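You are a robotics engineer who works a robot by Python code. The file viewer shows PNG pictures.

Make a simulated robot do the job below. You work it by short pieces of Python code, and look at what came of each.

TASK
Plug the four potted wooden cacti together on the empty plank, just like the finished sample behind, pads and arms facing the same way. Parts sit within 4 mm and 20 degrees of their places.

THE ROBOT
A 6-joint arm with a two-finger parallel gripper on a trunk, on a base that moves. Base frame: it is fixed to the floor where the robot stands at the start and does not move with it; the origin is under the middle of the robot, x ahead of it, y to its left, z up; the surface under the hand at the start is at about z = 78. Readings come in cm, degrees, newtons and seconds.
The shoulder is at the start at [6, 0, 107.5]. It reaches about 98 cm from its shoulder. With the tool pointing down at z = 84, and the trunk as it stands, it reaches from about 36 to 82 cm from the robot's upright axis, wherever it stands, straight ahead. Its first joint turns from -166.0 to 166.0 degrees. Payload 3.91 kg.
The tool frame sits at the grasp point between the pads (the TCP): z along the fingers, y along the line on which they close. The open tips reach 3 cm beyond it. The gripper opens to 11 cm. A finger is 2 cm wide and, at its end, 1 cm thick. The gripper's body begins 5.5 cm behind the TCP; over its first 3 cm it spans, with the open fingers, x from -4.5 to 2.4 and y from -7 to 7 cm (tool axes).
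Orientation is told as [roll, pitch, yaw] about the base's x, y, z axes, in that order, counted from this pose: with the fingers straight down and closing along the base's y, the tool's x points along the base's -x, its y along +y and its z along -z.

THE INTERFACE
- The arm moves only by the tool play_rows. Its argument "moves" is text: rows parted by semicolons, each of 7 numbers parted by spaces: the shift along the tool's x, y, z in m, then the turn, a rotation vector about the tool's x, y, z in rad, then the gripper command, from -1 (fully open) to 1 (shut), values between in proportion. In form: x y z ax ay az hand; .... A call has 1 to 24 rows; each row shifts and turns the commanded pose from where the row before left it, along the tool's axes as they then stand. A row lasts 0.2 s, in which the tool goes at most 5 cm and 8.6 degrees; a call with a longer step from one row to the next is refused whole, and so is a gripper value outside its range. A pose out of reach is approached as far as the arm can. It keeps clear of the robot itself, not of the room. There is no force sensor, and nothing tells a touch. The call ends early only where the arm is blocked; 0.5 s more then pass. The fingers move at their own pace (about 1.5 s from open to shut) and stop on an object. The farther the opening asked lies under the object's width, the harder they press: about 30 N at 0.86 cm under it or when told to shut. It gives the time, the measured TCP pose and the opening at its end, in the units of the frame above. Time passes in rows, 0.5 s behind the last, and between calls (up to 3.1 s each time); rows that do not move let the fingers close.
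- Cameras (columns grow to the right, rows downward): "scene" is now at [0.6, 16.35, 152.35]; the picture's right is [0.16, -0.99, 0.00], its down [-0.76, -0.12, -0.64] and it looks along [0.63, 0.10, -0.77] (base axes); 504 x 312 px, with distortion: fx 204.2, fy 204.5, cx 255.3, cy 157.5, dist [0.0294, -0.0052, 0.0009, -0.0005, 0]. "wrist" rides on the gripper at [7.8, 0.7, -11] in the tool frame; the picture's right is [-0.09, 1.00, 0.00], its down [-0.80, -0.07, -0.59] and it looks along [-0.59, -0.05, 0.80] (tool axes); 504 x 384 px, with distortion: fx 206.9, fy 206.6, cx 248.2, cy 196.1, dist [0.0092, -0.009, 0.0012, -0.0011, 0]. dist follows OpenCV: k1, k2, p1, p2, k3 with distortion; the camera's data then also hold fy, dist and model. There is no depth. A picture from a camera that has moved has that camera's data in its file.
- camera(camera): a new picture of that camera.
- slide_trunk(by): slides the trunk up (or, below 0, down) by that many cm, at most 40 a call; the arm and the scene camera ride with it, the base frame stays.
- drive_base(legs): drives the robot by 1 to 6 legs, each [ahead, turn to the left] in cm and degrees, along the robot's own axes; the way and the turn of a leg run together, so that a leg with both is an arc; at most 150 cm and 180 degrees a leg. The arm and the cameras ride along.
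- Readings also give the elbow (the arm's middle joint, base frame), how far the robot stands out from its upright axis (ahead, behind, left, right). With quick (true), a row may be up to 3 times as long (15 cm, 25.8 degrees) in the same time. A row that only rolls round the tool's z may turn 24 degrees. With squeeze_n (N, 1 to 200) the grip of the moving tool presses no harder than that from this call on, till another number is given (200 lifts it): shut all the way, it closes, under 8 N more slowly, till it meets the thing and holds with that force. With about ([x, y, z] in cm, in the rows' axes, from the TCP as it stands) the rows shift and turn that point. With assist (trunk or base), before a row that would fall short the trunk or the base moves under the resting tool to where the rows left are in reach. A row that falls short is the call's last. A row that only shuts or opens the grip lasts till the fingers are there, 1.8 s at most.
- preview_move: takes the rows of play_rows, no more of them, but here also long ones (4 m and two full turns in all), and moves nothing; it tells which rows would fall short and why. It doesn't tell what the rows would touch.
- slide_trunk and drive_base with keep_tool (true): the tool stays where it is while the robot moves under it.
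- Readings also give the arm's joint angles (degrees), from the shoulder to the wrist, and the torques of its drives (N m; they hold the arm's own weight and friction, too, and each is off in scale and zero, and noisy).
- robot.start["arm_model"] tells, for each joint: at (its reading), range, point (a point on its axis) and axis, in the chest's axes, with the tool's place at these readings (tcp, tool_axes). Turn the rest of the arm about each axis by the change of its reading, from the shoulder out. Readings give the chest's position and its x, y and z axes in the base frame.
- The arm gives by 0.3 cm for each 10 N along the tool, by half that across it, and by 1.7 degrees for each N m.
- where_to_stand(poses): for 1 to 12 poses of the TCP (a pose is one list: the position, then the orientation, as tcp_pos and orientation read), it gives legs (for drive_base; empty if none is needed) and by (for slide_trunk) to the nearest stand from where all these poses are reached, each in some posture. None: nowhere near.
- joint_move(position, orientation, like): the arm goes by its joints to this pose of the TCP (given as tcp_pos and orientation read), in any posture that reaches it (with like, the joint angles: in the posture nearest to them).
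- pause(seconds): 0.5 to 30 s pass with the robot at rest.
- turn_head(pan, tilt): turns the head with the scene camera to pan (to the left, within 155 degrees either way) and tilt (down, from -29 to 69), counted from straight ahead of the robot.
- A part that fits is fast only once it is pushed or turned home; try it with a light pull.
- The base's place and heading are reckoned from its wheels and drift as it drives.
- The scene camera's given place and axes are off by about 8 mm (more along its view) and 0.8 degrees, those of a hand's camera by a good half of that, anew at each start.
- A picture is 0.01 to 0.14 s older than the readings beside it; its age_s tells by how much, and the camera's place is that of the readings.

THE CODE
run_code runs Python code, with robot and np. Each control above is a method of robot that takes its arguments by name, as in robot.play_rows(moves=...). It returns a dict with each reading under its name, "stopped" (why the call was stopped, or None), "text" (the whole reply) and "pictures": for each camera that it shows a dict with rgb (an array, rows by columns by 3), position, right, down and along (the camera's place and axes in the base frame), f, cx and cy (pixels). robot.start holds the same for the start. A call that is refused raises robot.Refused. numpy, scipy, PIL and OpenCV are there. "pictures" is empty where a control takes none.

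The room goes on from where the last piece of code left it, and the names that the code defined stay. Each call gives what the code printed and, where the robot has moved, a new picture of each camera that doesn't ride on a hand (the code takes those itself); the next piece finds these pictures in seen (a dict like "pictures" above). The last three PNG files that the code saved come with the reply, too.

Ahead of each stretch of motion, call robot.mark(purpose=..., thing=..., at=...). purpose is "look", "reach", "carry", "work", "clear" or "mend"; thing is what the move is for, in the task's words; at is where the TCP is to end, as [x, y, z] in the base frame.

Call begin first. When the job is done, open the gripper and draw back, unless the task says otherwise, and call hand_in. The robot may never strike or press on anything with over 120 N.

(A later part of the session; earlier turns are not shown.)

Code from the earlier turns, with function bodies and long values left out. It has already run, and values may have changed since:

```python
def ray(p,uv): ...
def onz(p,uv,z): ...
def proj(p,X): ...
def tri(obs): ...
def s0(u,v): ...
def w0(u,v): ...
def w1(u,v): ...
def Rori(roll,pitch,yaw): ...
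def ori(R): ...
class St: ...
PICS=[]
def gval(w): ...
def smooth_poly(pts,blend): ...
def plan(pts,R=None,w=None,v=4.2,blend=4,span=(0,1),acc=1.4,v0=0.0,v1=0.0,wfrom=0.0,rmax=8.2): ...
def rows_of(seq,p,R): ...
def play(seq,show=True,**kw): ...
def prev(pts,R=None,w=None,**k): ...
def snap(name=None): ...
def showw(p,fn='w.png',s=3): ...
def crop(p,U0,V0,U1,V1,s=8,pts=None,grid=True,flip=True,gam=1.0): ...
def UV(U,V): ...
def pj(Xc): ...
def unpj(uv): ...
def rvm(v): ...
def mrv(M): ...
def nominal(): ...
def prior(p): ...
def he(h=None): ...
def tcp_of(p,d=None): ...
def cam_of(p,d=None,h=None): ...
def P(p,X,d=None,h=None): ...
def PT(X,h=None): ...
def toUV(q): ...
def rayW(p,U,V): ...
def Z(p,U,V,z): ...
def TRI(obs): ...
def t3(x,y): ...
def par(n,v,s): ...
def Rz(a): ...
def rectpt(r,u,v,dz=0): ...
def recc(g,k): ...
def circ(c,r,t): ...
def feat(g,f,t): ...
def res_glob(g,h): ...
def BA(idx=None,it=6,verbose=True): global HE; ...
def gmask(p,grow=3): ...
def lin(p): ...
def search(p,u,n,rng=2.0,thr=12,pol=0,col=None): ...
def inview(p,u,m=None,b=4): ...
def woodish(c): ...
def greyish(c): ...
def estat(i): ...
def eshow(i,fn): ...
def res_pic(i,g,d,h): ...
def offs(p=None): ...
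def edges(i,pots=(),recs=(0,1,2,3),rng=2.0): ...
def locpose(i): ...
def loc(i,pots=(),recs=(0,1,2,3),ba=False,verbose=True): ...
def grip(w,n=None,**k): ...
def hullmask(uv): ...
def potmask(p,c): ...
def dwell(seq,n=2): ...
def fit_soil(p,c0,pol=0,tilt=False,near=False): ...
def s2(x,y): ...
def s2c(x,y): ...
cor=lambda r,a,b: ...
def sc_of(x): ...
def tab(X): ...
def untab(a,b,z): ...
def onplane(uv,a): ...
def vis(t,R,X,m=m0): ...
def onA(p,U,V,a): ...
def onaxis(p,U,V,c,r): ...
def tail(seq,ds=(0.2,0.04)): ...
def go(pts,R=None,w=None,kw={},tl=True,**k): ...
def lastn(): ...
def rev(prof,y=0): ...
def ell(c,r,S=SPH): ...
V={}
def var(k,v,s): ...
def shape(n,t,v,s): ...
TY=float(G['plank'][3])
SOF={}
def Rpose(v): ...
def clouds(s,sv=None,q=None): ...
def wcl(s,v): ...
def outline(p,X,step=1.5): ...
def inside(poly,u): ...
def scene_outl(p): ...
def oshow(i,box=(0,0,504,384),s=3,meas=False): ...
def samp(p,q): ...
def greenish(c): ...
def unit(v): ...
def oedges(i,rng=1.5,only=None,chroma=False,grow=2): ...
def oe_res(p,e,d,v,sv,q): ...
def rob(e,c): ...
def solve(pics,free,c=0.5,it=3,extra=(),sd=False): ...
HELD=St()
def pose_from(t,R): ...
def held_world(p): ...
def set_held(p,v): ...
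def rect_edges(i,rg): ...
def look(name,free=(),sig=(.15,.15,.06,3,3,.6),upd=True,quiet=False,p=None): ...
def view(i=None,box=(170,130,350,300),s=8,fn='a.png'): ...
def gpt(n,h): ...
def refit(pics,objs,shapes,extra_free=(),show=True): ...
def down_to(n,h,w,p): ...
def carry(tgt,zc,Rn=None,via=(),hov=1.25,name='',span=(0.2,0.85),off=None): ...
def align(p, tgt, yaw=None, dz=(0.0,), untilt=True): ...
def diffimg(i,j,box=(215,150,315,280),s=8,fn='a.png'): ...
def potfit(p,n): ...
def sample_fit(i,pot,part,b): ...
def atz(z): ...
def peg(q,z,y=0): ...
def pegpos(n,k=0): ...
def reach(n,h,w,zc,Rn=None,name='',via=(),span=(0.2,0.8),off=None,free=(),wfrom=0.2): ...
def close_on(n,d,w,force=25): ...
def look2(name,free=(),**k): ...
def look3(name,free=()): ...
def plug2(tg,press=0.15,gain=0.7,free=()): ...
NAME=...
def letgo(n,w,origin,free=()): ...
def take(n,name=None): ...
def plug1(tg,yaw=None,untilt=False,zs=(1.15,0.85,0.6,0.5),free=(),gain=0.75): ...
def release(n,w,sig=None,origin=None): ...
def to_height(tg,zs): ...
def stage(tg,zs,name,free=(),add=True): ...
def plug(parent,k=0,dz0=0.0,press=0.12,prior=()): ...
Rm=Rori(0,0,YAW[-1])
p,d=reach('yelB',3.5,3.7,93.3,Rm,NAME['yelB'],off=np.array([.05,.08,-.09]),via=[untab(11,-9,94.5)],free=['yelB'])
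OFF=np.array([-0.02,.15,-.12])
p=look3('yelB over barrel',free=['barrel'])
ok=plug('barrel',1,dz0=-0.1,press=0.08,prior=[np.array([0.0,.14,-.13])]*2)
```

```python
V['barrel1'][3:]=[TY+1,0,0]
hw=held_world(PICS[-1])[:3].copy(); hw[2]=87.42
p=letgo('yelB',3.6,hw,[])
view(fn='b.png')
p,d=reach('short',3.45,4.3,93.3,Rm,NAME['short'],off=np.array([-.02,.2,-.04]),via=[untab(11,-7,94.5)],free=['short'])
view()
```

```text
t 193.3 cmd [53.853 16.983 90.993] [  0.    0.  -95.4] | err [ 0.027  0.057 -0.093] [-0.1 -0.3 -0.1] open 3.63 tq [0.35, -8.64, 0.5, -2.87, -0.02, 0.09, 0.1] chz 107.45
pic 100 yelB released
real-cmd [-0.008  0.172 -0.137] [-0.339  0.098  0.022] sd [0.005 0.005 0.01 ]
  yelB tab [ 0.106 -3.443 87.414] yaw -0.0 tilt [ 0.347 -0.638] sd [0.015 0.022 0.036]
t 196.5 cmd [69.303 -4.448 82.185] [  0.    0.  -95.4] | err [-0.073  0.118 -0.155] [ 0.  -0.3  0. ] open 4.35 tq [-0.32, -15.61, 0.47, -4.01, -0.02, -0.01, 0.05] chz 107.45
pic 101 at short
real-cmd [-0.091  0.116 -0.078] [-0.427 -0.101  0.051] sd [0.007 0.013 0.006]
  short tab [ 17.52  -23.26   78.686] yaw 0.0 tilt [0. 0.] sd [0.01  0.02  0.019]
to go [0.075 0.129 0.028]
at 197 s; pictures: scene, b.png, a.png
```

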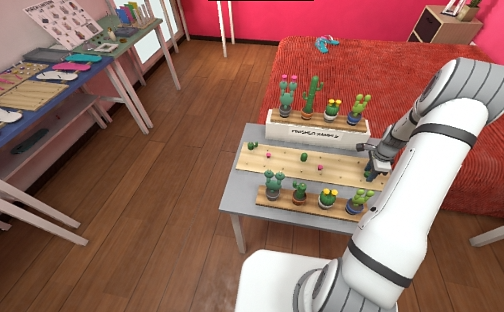

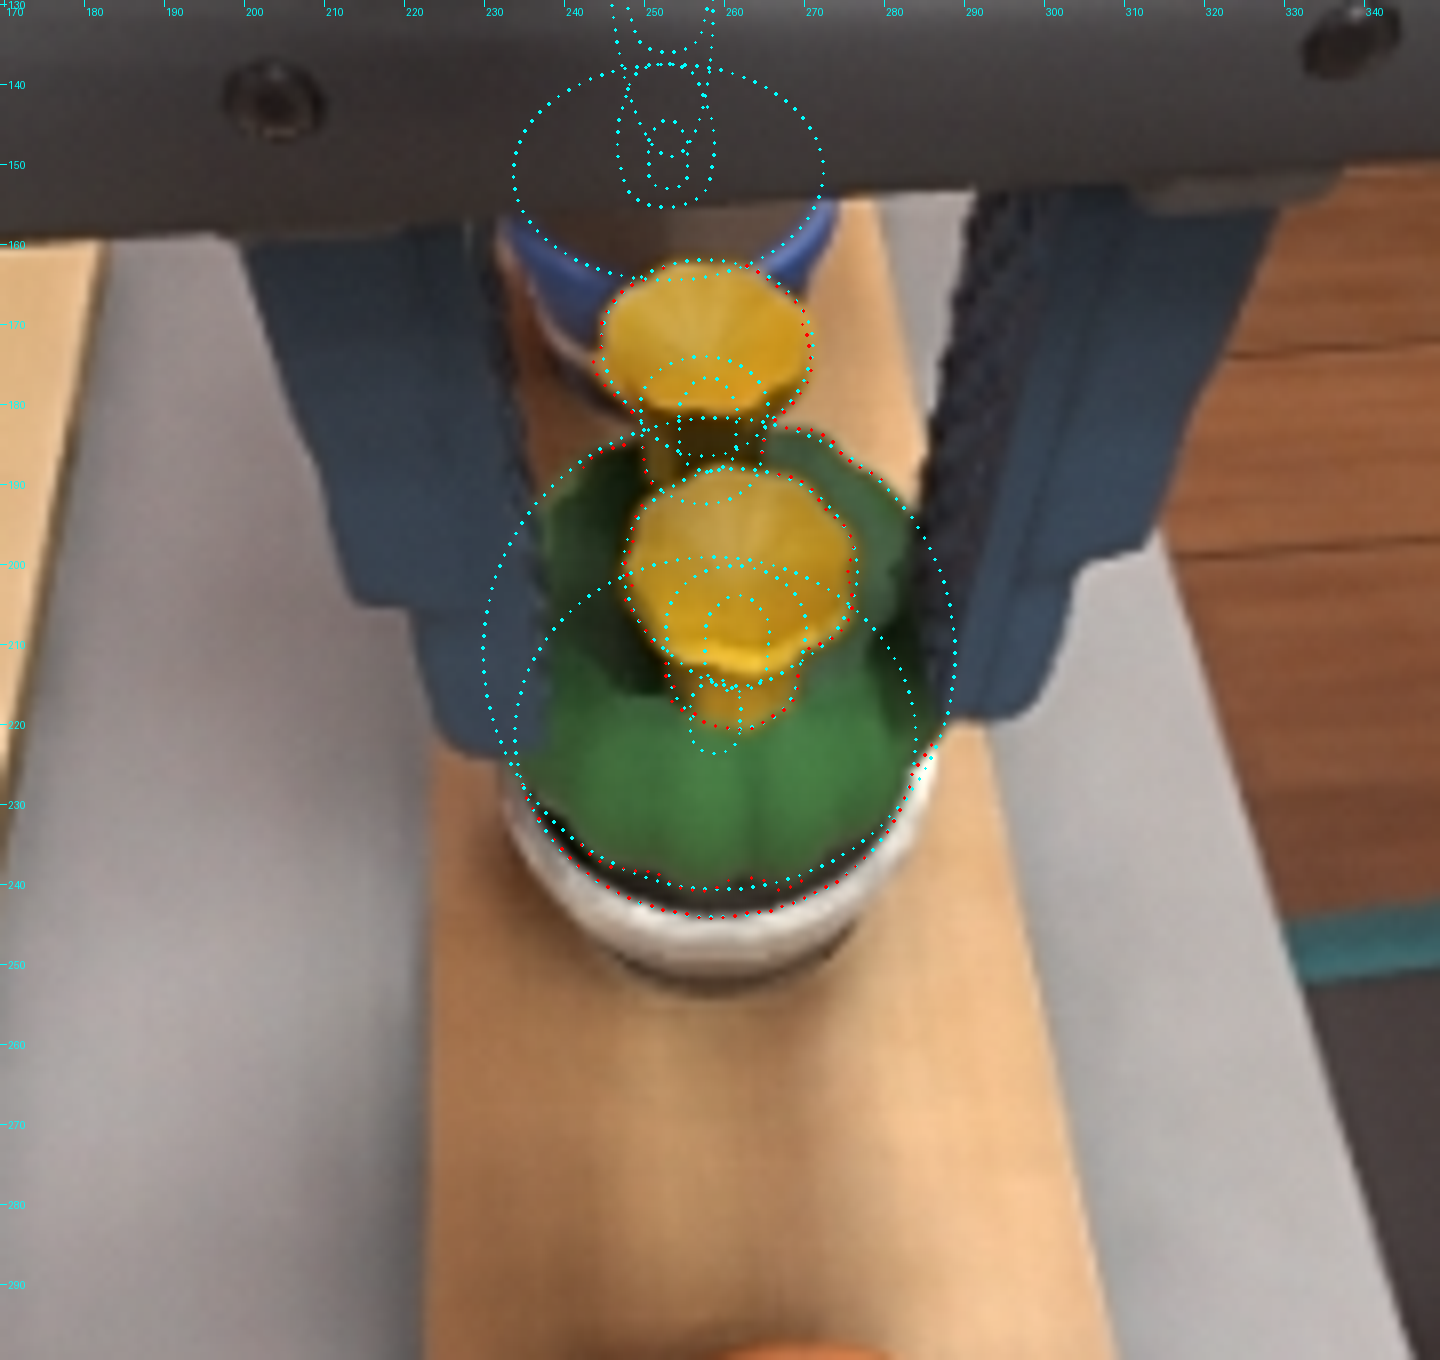

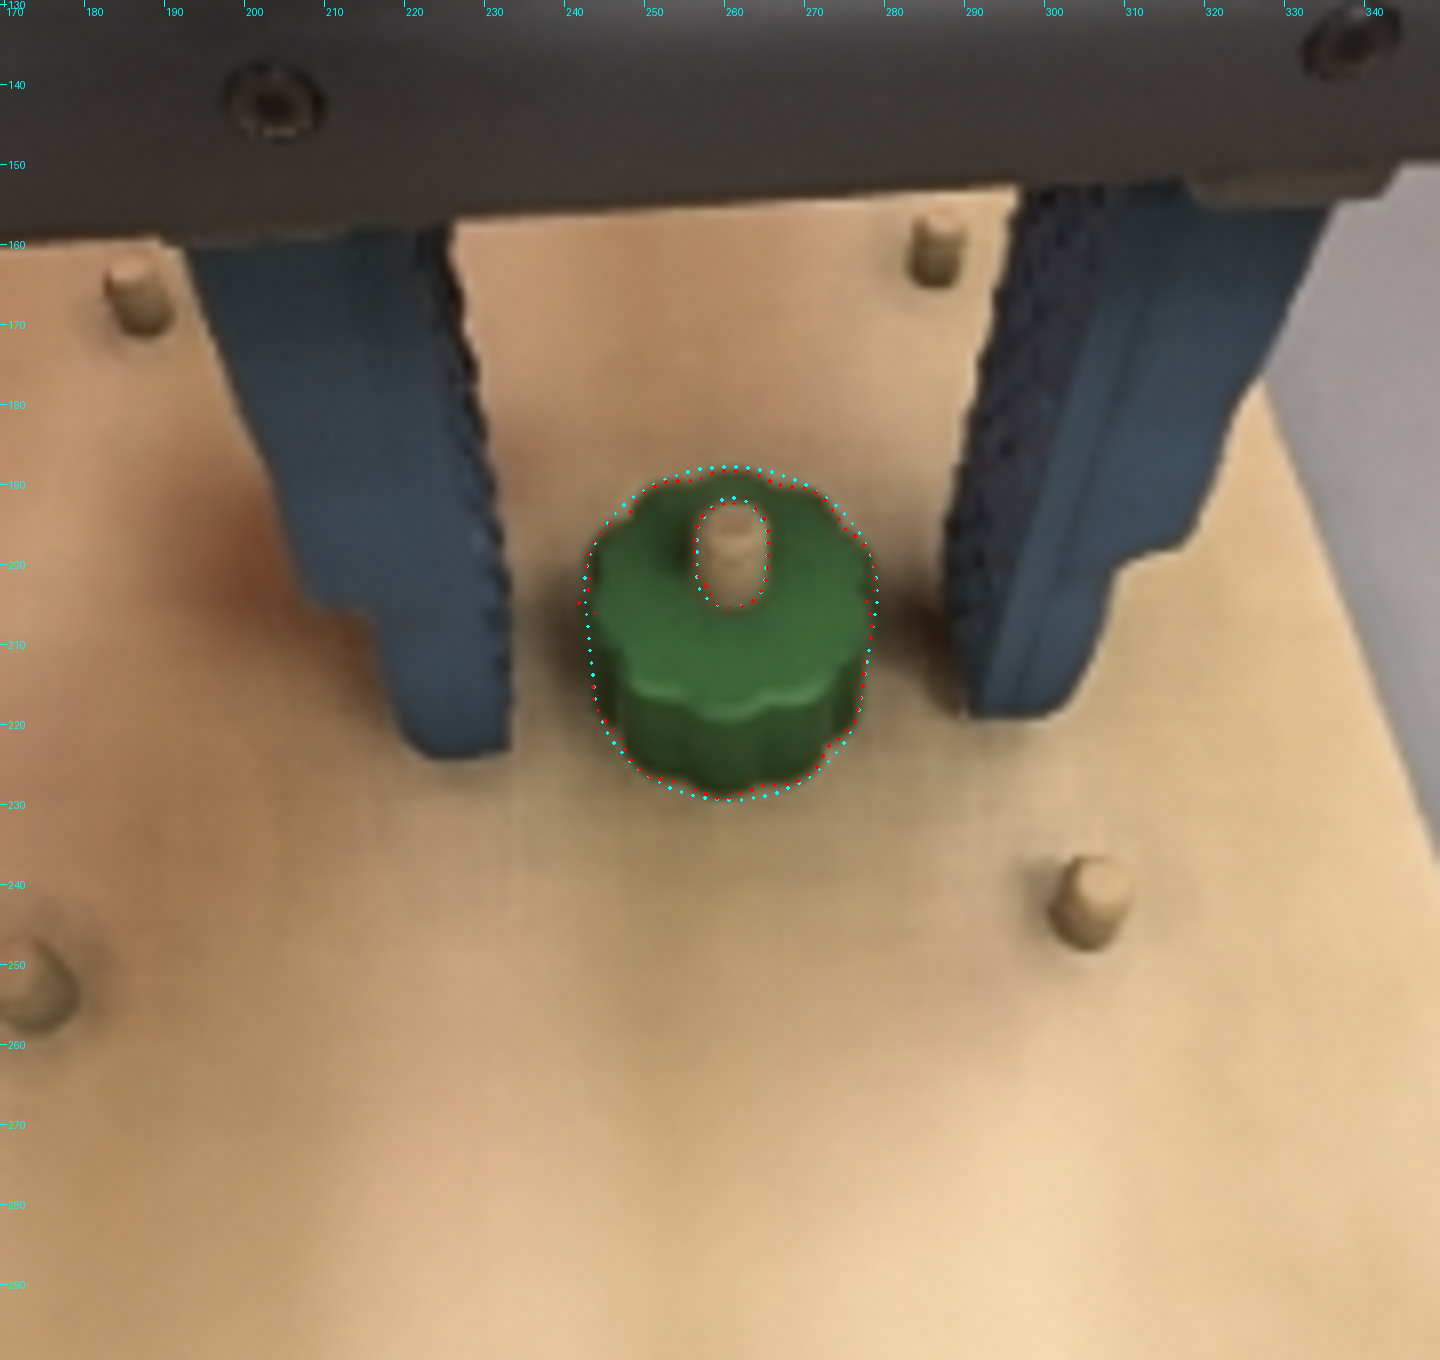

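```python
p=close_on('short',d*[.7,.7,0],3.5,force=25)
print(HELD.t, HELD.R)
view()
print(tab(pegpos('armB')), V['armB1'][3]-TY, V['armB1'][4:])
```

```text
t 197.7 cmd [69.355 -4.357 82.185] [  0.    0.  -95.4] | err [-0.015  0.177 -0.255] [ 0.  -0.3 -0.1] open 2.68 tq [-0.6, -15.53, 0.32, -4.67, -0.07, 0.07, 0.09] chz 107.45
pic 102 short gripped
in hand before [-0.018  0.046  3.32 ]
real-cmd [-0.051  0.193 -0.18 ] [-0.384 -0.053  0.064] sd [0.006 0.013 0.006]
  held short tab [ 17.526 -23.291  78.684] yaw 0.0 tilt [ 0.013 -0.14 ] | change [ 0.002 -0.032 -0.003  0.     0.013 -0.14 ] sd [0.021 0.017 0.015 0.01  0.521 0.521] n 65 mad 0.51
in hand [-0.049  0.051  3.323]
[-0.049  0.051  3.323] [[-0.001  1.    -0.007]
 [ 1.     0.001 -0.001]
 [-0.001 -0.007 -1.   ]]
[ 0.032  4.898 90.622] 181.2699222043812 [0.225 0.084]
at 198 s; pictures: scene, a.png
```

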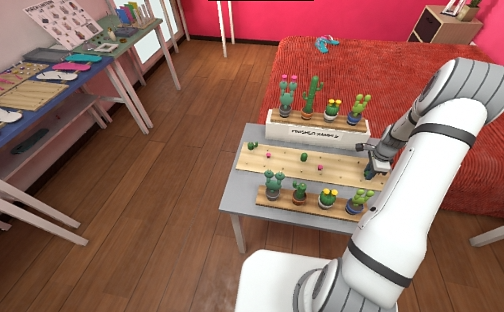

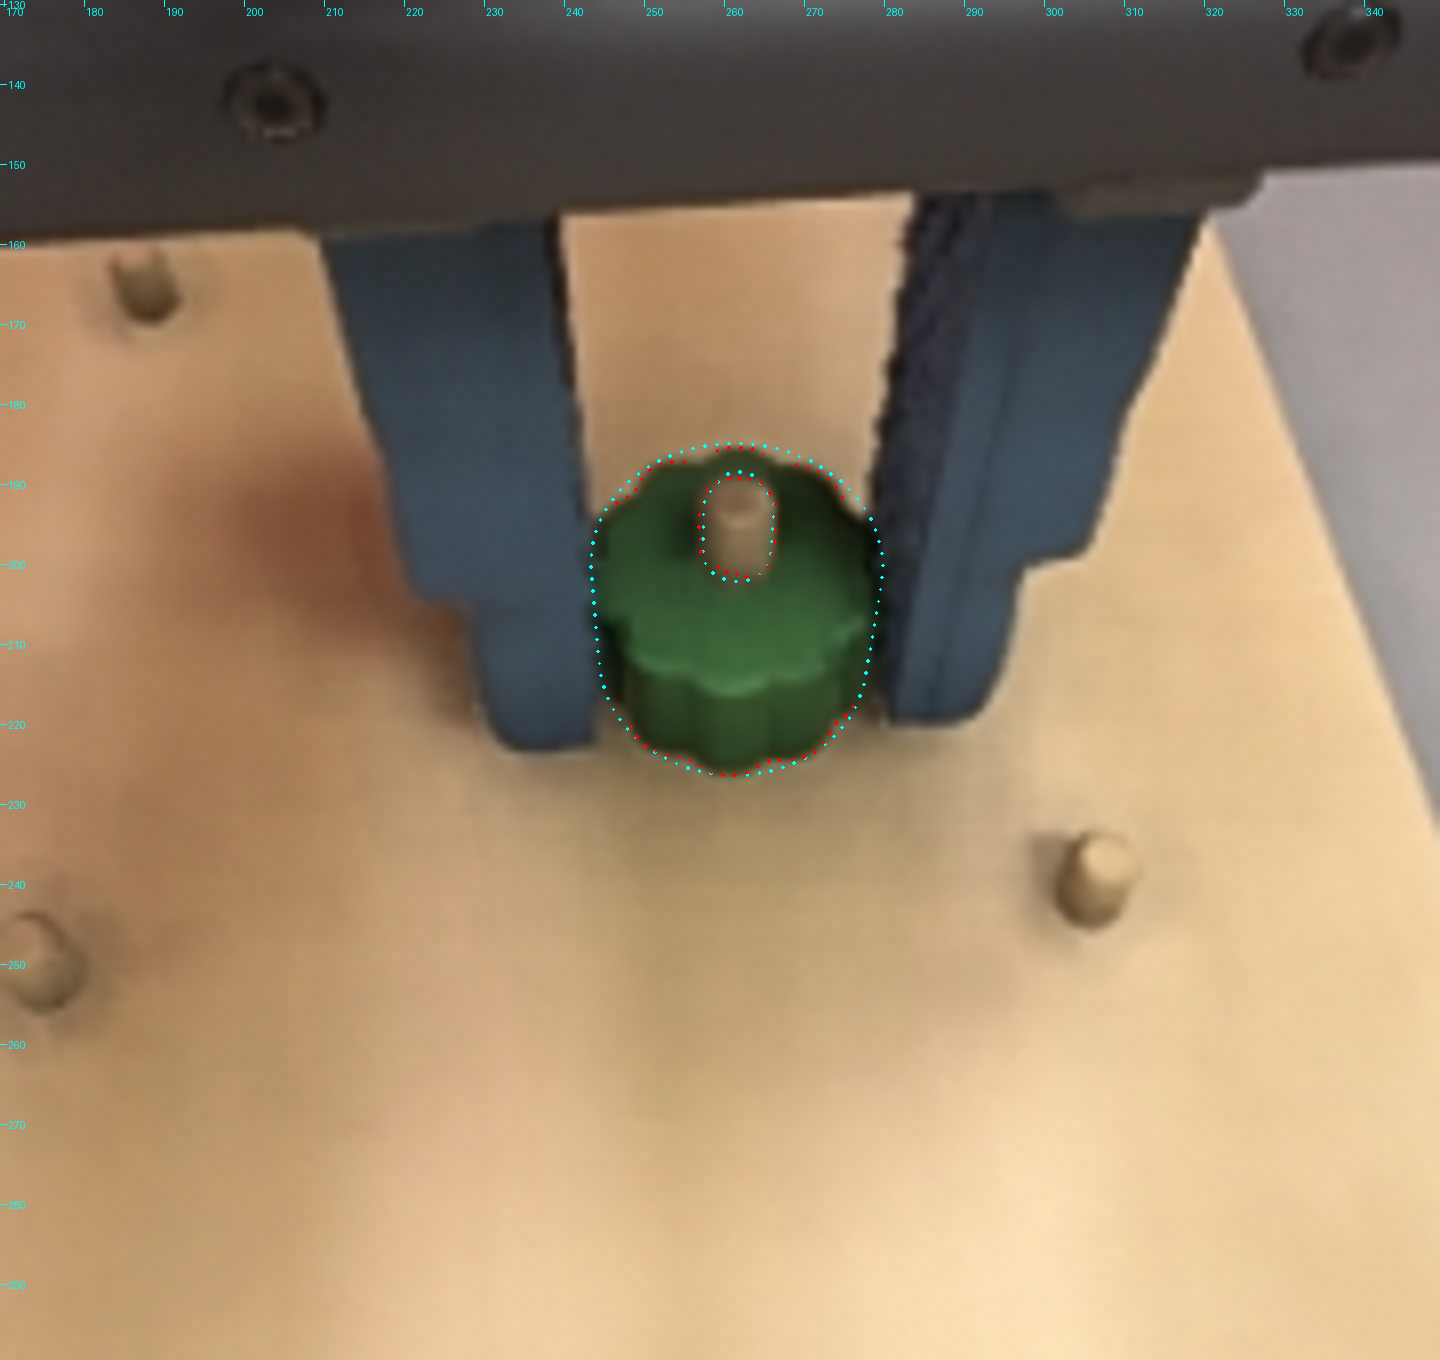

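```python
OFF=np.array([-0.04,.14,-.14])
carry(pegpos('armB'),96.5,name=NAME['short'],hov=5.0,via=[untab(9,1,0)],off=OFF)
p=look3('short over armB',free=['armB']); print(held_world(p)[:3]-pegpos('armB'), tab(pegpos('armB')))
view()
```

```text
t 201.7 cmd [54.602 25.393 99.085] [  0.    0.  -95.4] | err [-0.082  0.197 -0.245] [ 0.  -0.3 -0.1] open 2.67 tq [-0.29, -6.68, 1.05, -4.62, -0.06, 0.09, 0.1] chz 107.45
pic 103 short over armB
real-cmd [-0.004  0.185 -0.178] [-0.474  0.124 -0.008] sd [0.006 0.008 0.015]
  armB tab [ 0.034  4.934 87.599] yaw 180.9 tilt [ 0.002 -0.064] sd [0.018 0.028 0.038]
  held short tab [ 0.058  4.881 95.581] yaw -0.1 tilt [-0.731 -0.219] | change [-0.005 -0.037 -0.004  0.    -0.655 -0.255] sd [0.017 0.02  0.025 0.01  0.803 0.574] n 39 mad 0.52
[ 0.027 -0.017  4.97 ] [ 0.031  4.933 90.615]
at 202 s; pictures: scene, a.png
```

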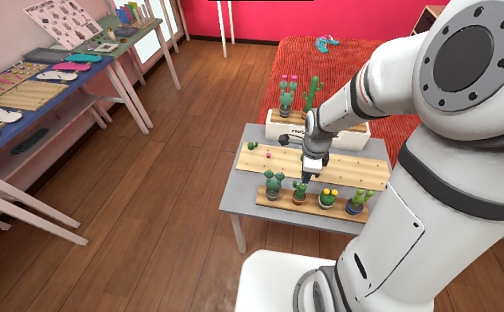

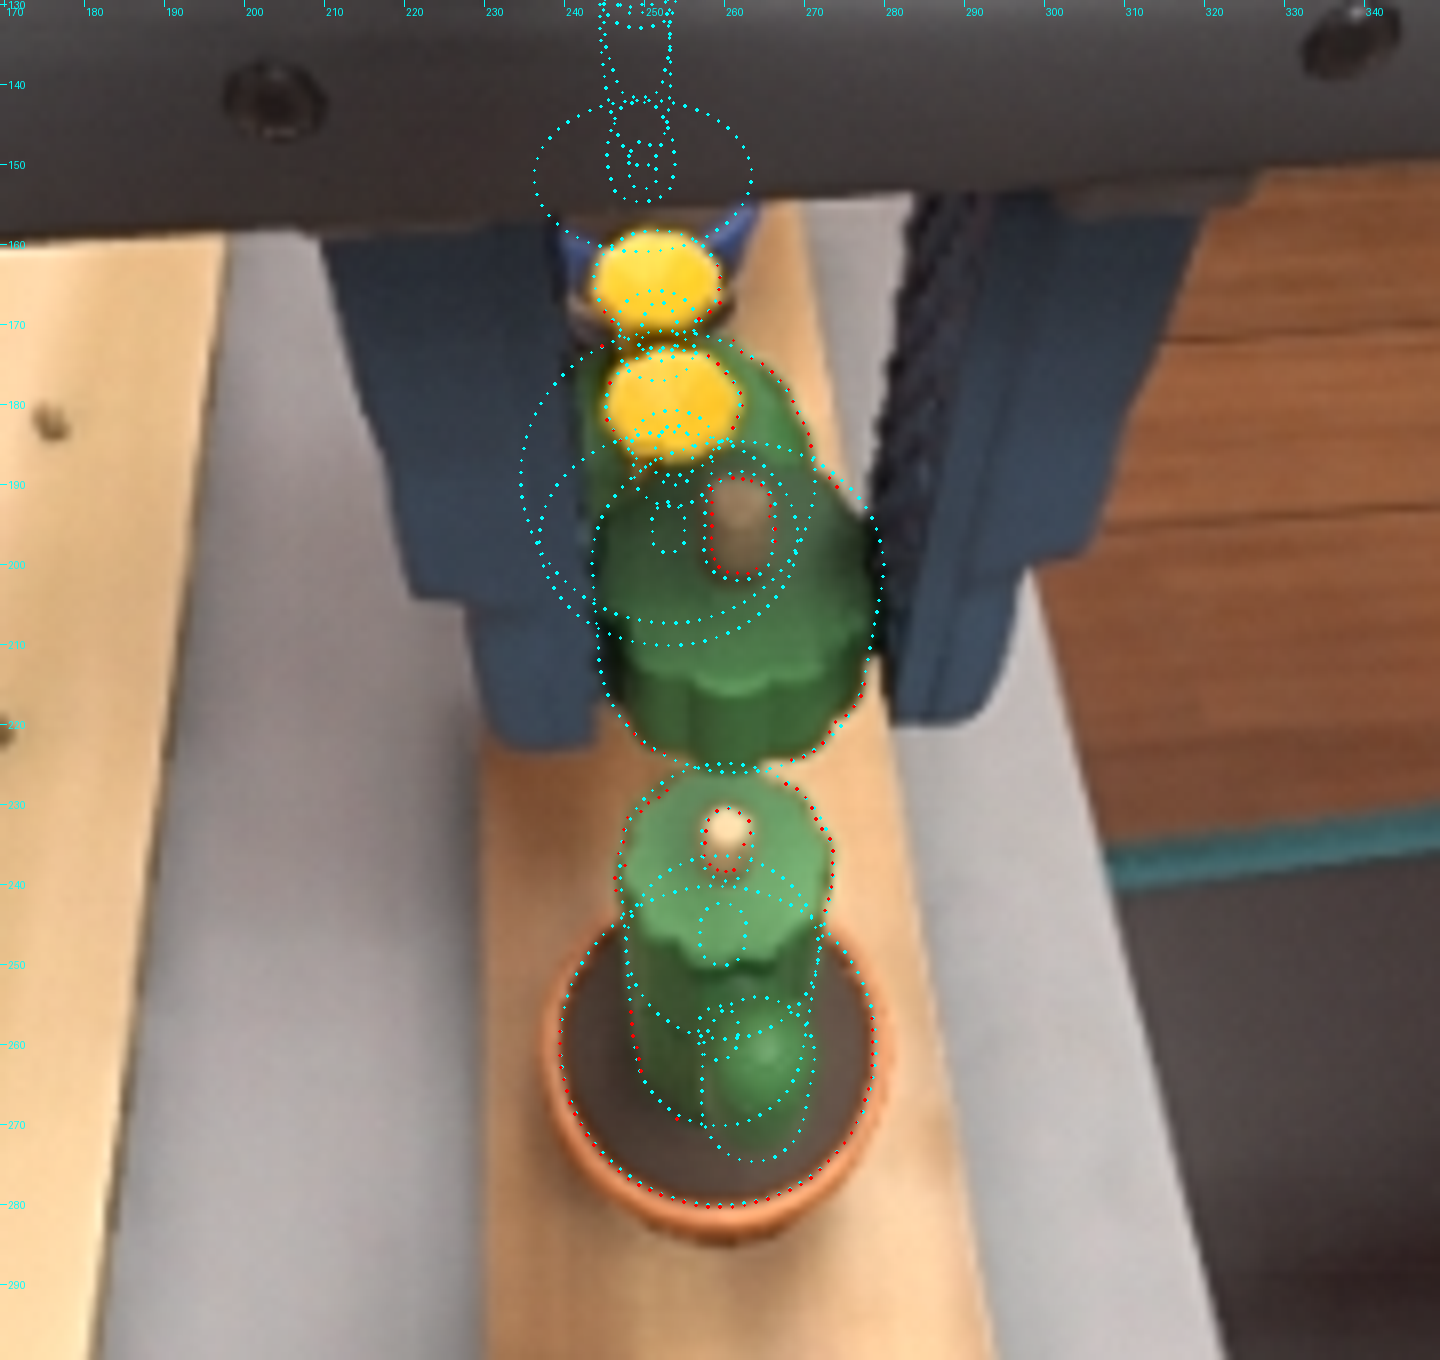

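```python
ok=plug('armB',0,dz0=0,press=0.12,prior=[np.array([-.04,.13,-.15])]*2)
print(ok)
view()
```

```text
t 203.3 cmd [54.602 25.448 94.692] [  0.    0.  -95.4] | err [ 0.068  0.202 -0.222] [ 0.  -0.3 -0.1] open 2.67 tq [-0.61, -7.7, 0.04, -3.19, 0.01, 0.16, 0.16] chz 107.45
pic 104 short entered
real-cmd [ 0.028  0.182 -0.153] [-0.496  0.123  0.008] sd [0.004 0.004 0.013]
  armB tab [ 0.048  4.921 87.609] yaw 181.4 tilt [ 0.02  -0.015] sd [0.025 0.048 0.04 ]
  held short tab [ 0.14   5.055 91.207] yaw -0.1 tilt [ 1.792 -1.093] | change [ 0.062  0.076 -0.011  0.     1.892 -1.128] sd [0.039 0.046 0.025 0.01  1.098 0.951] n 28 mad 0.54
>> hole - peg [0.058 0.034 0.603] z above plan 0.00
t 204.6 cmd [54.589 25.442 93.972] [  0.    0.  -95.4] | err [ 0.081 -0.002 -0.082] [ 0.  -0.3 -0.1] open 2.67 tq [-0.58, -8.23, 0.62, -3.4, -0.09, -0.12, 0.18] chz 107.45
pic 105 short home
real-cmd [-0.021  0.088 -0.012] [-0.527  0.121  0.022] sd [0.004 0.004 0.013]
  armB tab [ 0.04   4.922 87.609] yaw 181.5 tilt [ 0.017 -0.028] sd [0.056 0.054 0.04 ]
  held short tab [ 0.029  4.97  90.628] yaw -0.0 tilt [1.819 0.191] | change [ 0.005  0.105 -0.01   0.     1.949  0.159] sd [0.027 0.031 0.024 0.01  0.888 0.756] n 32 mad 0.56
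>> hole - peg [-0.003 -0.068  0.023] z above plan 0.14
True
at 205 s; pictures: scene, a.png
```

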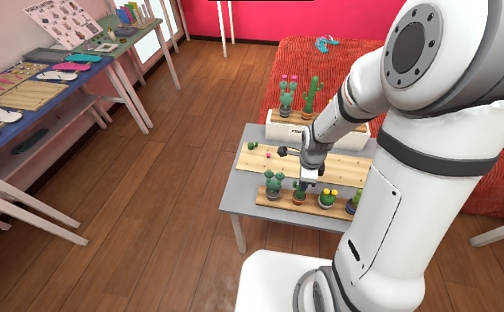

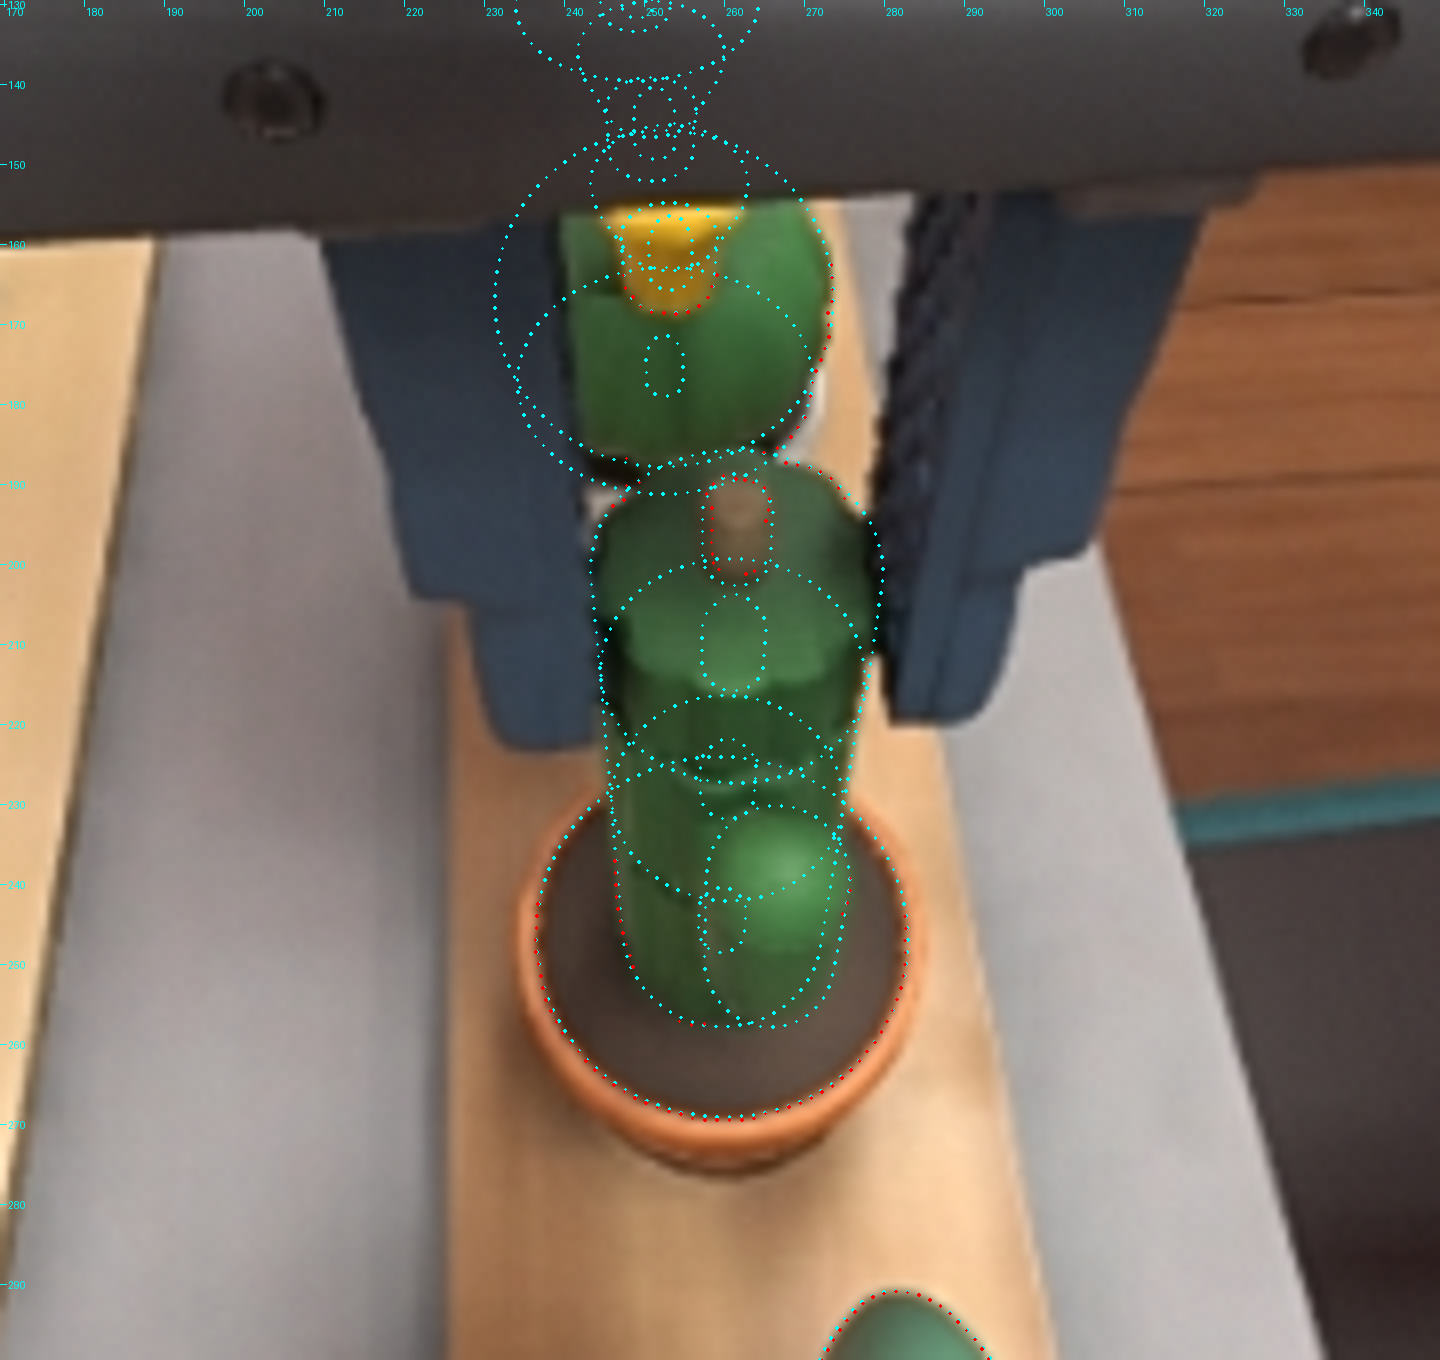

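```python
p=letgo('short',4.3,pegpos('armB'),['armB'])
view(fn='b.png')
p,d=reach('armA',3.55,4.3,97.0,Rm,NAME['armA'],off=np.array([-.08,.14,-.18]),via=[untab(10,7.5,98.3)],free=['armA'])
view()
```

```text
t 205.3 cmd [54.589 25.442 93.972] [  0.    0.  -95.4] | err [ 0.091  0.008 -0.112] [ 0.  -0.3 -0.1] open 4.25 tq [0.25, -8.6, 0.36, -3.56, -0.1, 0.07, 0.13] chz 107.45
pic 106 short released
real-cmd [-0.011  0.09  -0.04 ] [-0.518  0.156  0.008] sd [0.004 0.003 0.012]
  short tab [ 0.061  4.985 90.58 ] yaw -0.0 tilt [-0.075 -0.045] sd [0.013 0.029 0.034]
  armB tab [ 0.067  4.95  87.607] yaw 181.9 tilt [-0.019 -0.002] sd [0.018 0.043 0.039]
t 208.8 cmd [80.737 46.789 82.404] [  0.    0.  -95.4] | err [-0.087  0.111 -0.184] [ 0.  -0.3 -0.1] open 4.25 tq [-0.09, -18.91, 0.5, -5.04, -0.03, -0.02, 0.14] chz 107.45
pic 107 at armA
real-cmd [-0.013  0.165 -0.189] [-0.35  0.01  0.05] sd [0.009 0.008 0.017]
  armA tab [24.004 28.637 78.68 ] yaw 1.5 tilt [0. 0.] sd [0.014 0.021 0.019]
to go [-0.067 -0.107  0.015]
at 209 s; pictures: scene, b.png, a.png
```

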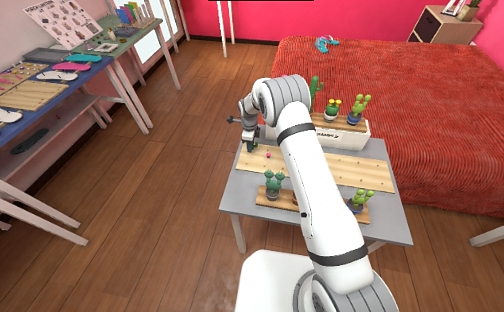

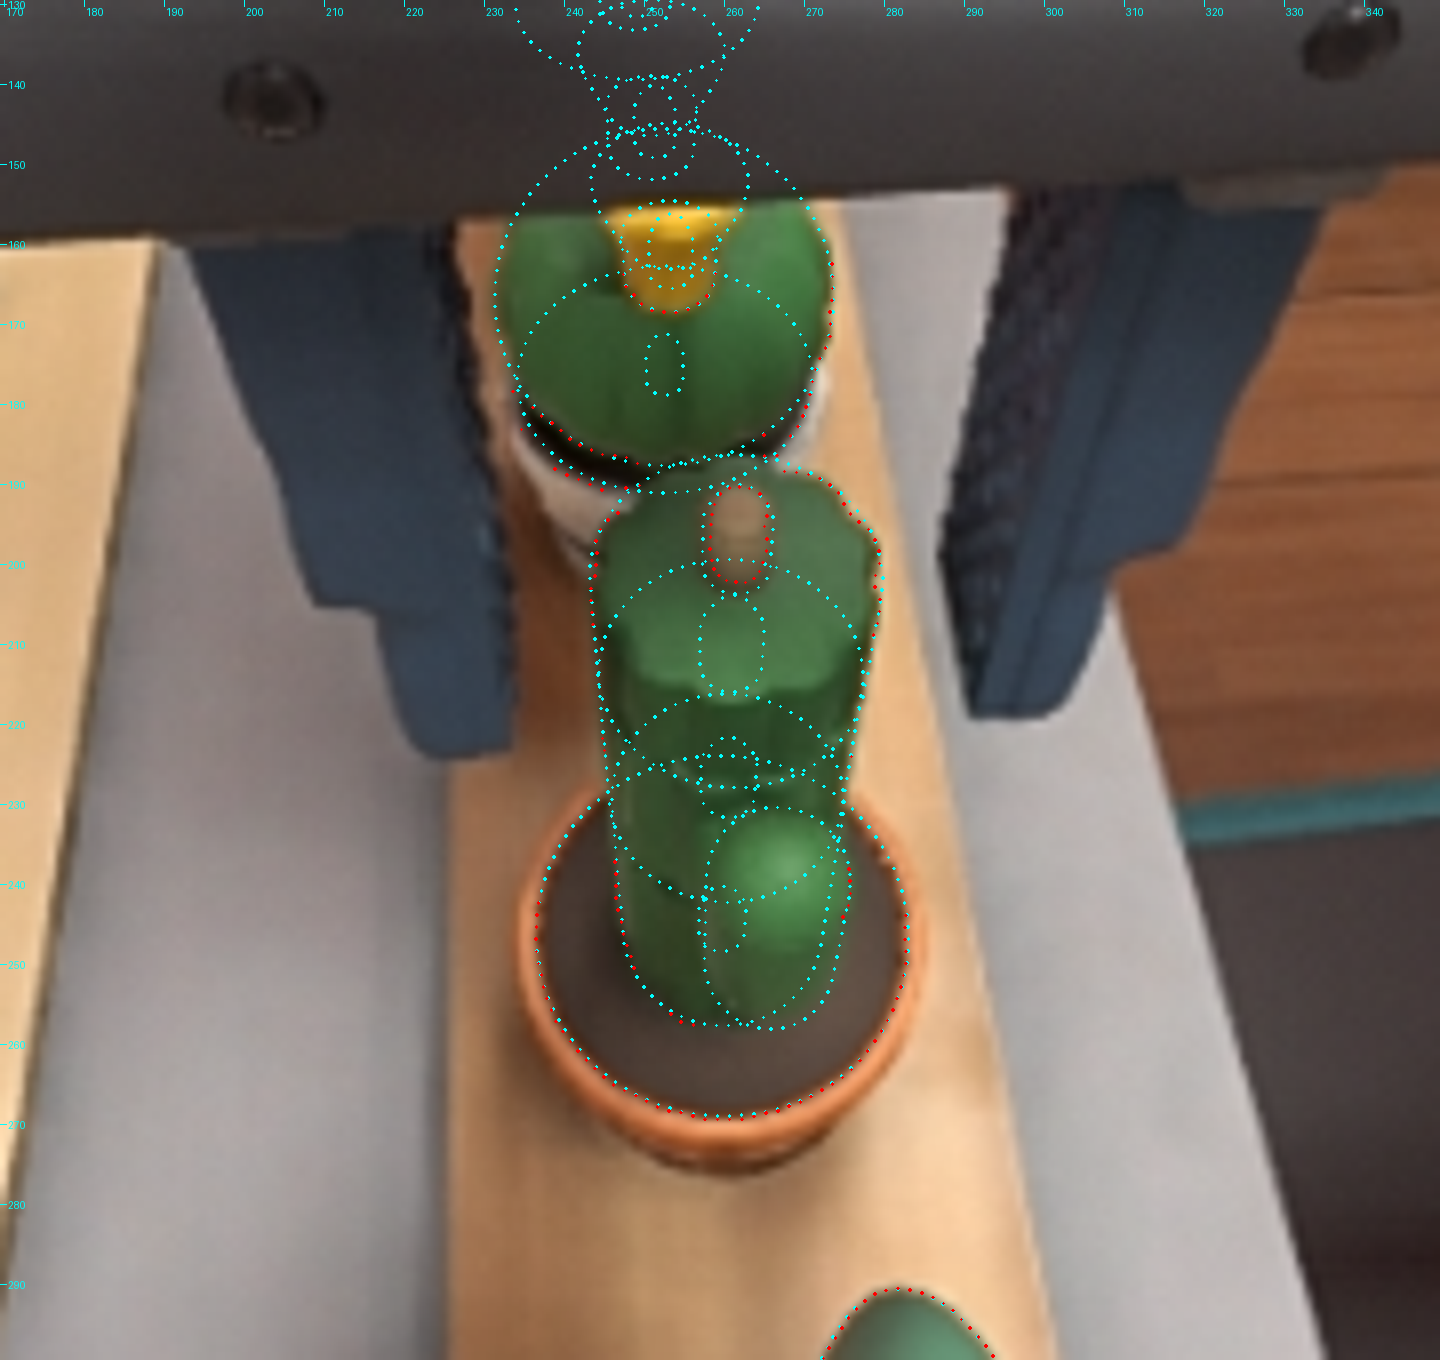

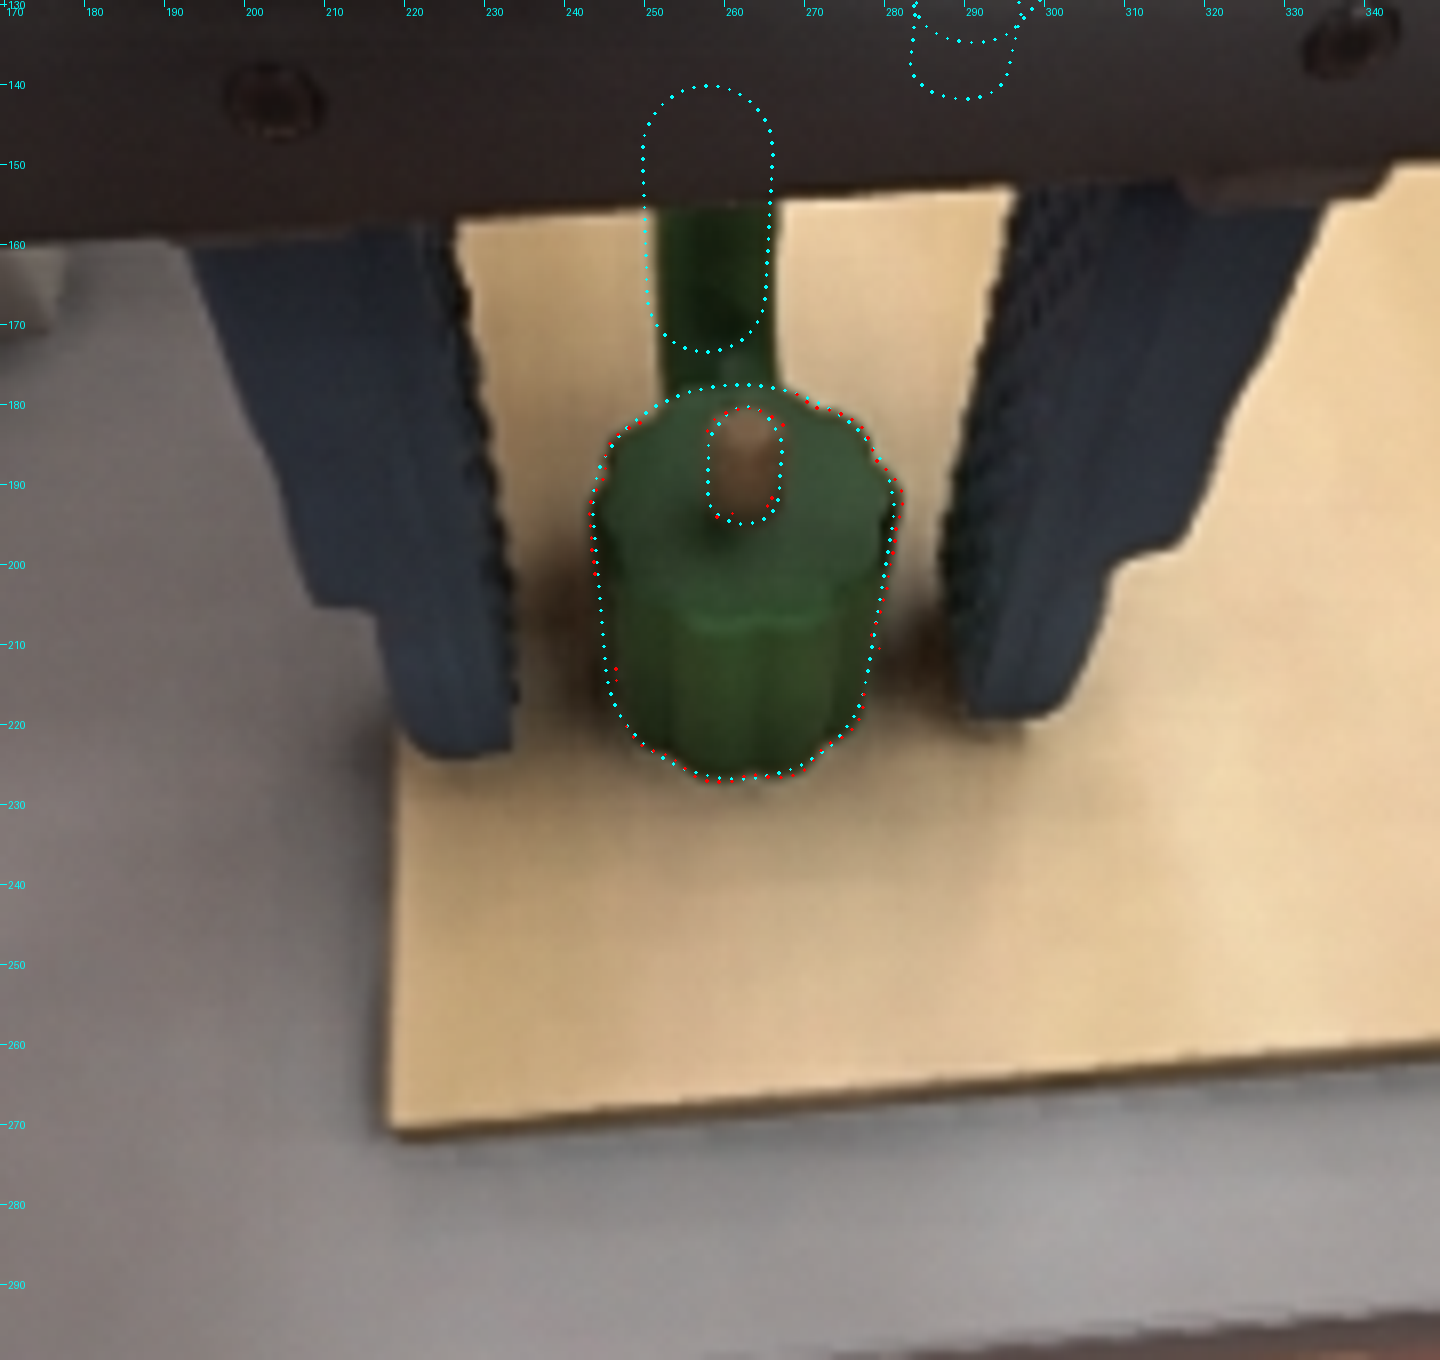

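```python
p=close_on('armA',d*[.7,.4,0],3.5,force=25)
print(HELD.t, HELD.R, tab(held_world(p)[:3]))
view()
print(tab(pegpos('short')))
```

```text
t 210.0 cmd [80.69  46.746 82.404] [  0.    0.  -95.4] | err [ 0.03   0.024 -0.274] [-0.1 -0.3 -0.1] open 2.7 tq [0.12, -17.86, 0.25, -4.8, -0.15, 0.08, 0.14] chz 107.46
pic 108 armA gripped
in hand before [0.006 0.087 3.516]
real-cmd [-0.056  0.116 -0.208] [-0.326 -0.008  0.046] sd [0.009 0.008 0.016]
  held armA tab [23.975 28.662 78.679] yaw 1.5 tilt [0.241 0.885] | change [-0.026  0.028 -0.001  0.011  0.241  0.885] sd [0.018 0.016 0.015 1.998 0.356 0.378] n 43 mad 0.33
in hand [0.032 0.058 3.517]
[0.032 0.058 3.517] [[ 0.026  1.    -0.008]
 [ 1.    -0.026  0.016]
 [ 0.016 -0.009 -1.   ]] [23.975 28.662 78.679]
[ 0.059  4.987 92.523]
at 210 s; pictures: scene, a.png
```

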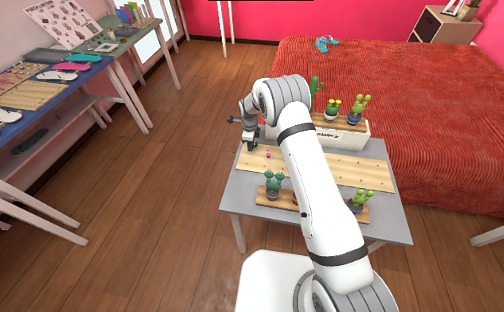

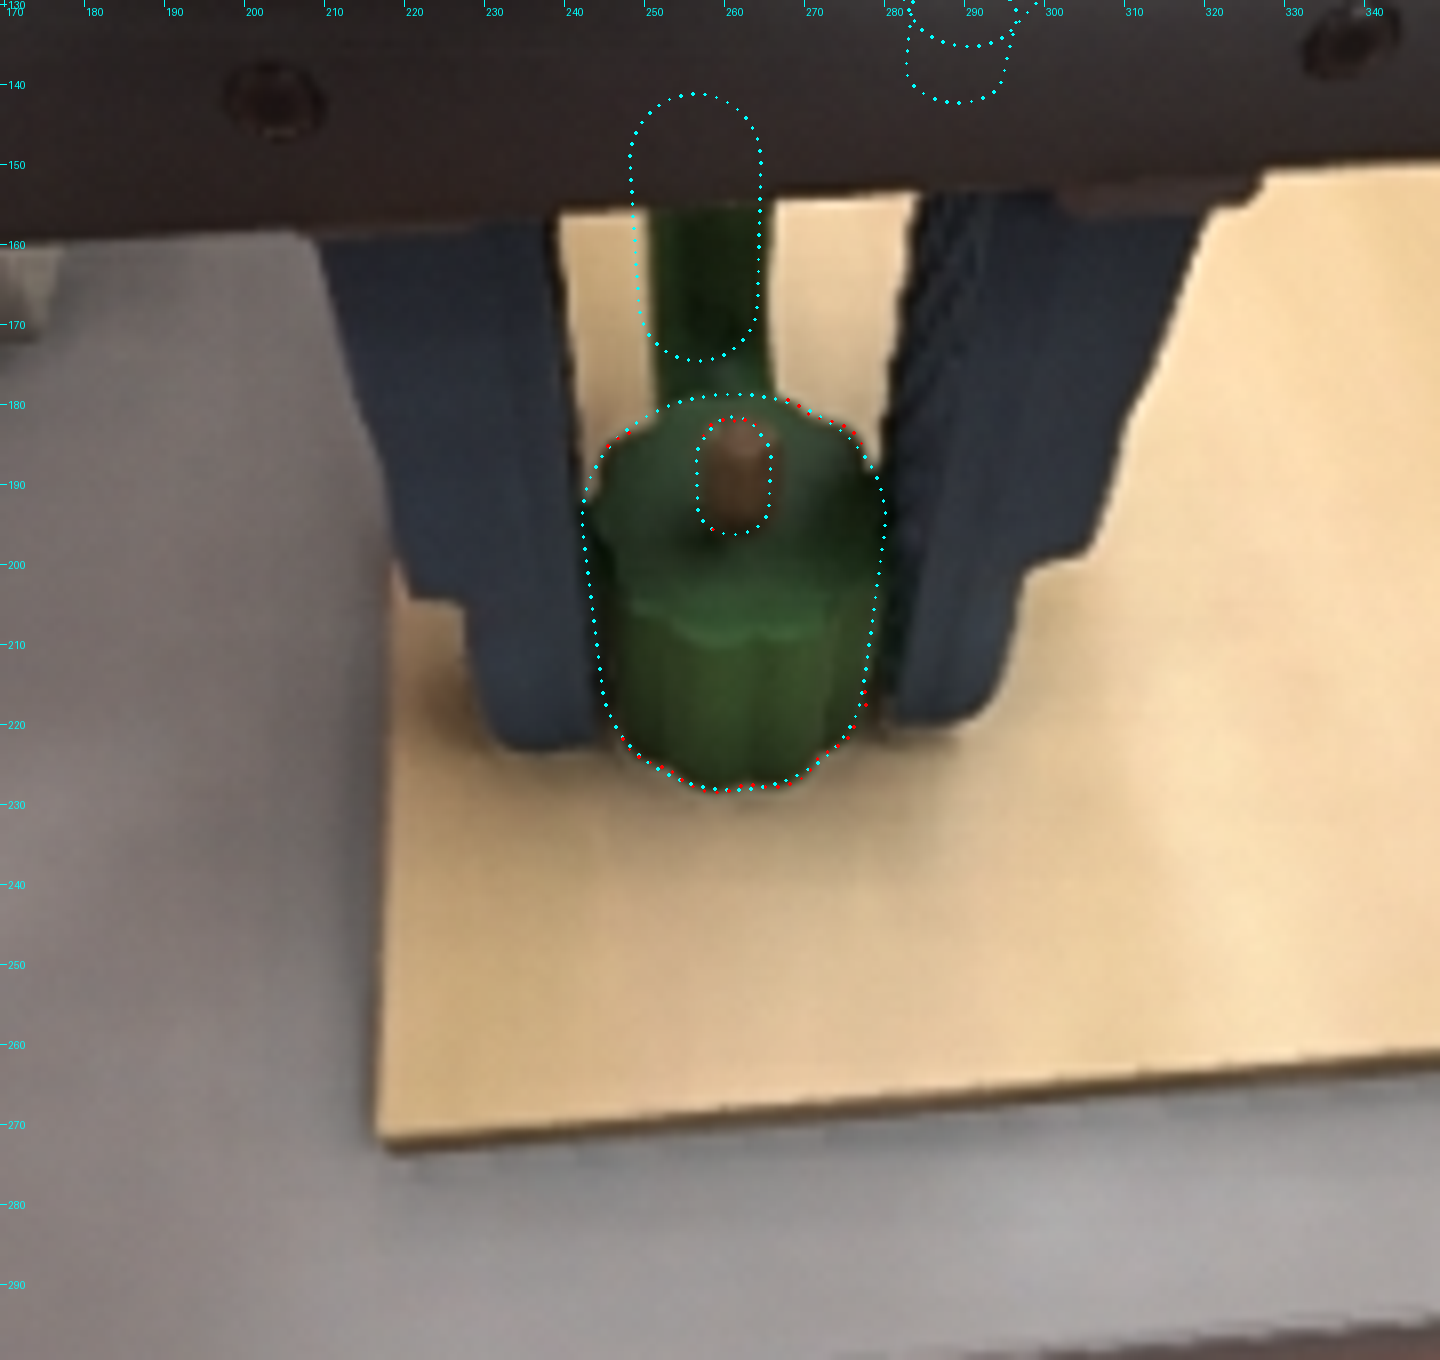

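```python
OFF=np.array([-0.02,.14,-.14])
carry(pegpos('short'),98.5,name=NAME['armA'],hov=5.0,via=[untab(9,7.5,0)],off=OFF)
p=look3('armA over short',free=['short']); print(held_world(p)[:3]-pegpos('short'), tab(pegpos('short')))
view()
```

```text
t 214.4 cmd [ 54.603  25.399 101.18 ] [  0.    0.  -95.4] | err [-0.193  0.041 -0.16 ] [-0.1 -0.3  0. ] open 2.7 tq [-0.14, -6.53, 0.91, -4.82, -0.03, 0.17, 0.05] chz 107.45
pic 109 armA over short
real-cmd [-0.106  0.06  -0.181] [-0.424  0.127  0.056] sd [0.009 0.012 0.018]
  short tab [ 0.03   4.94  90.601] yaw -0.0 tilt [ 0.039 -0.034] sd [0.016 0.026 0.038]
  held armA tab [-0.042  4.912 97.479] yaw 1.3 tilt [2.657 0.193] | change [-0.014  0.041 -0.002 -0.248  2.514 -0.828] sd [0.018 0.023 0.024 2.989 0.554 0.378] n 40 mad 0.26
[-0.059 -0.061  4.937] [ 0.029  4.939 92.544]
at 214 s; pictures: scene, a.png
```

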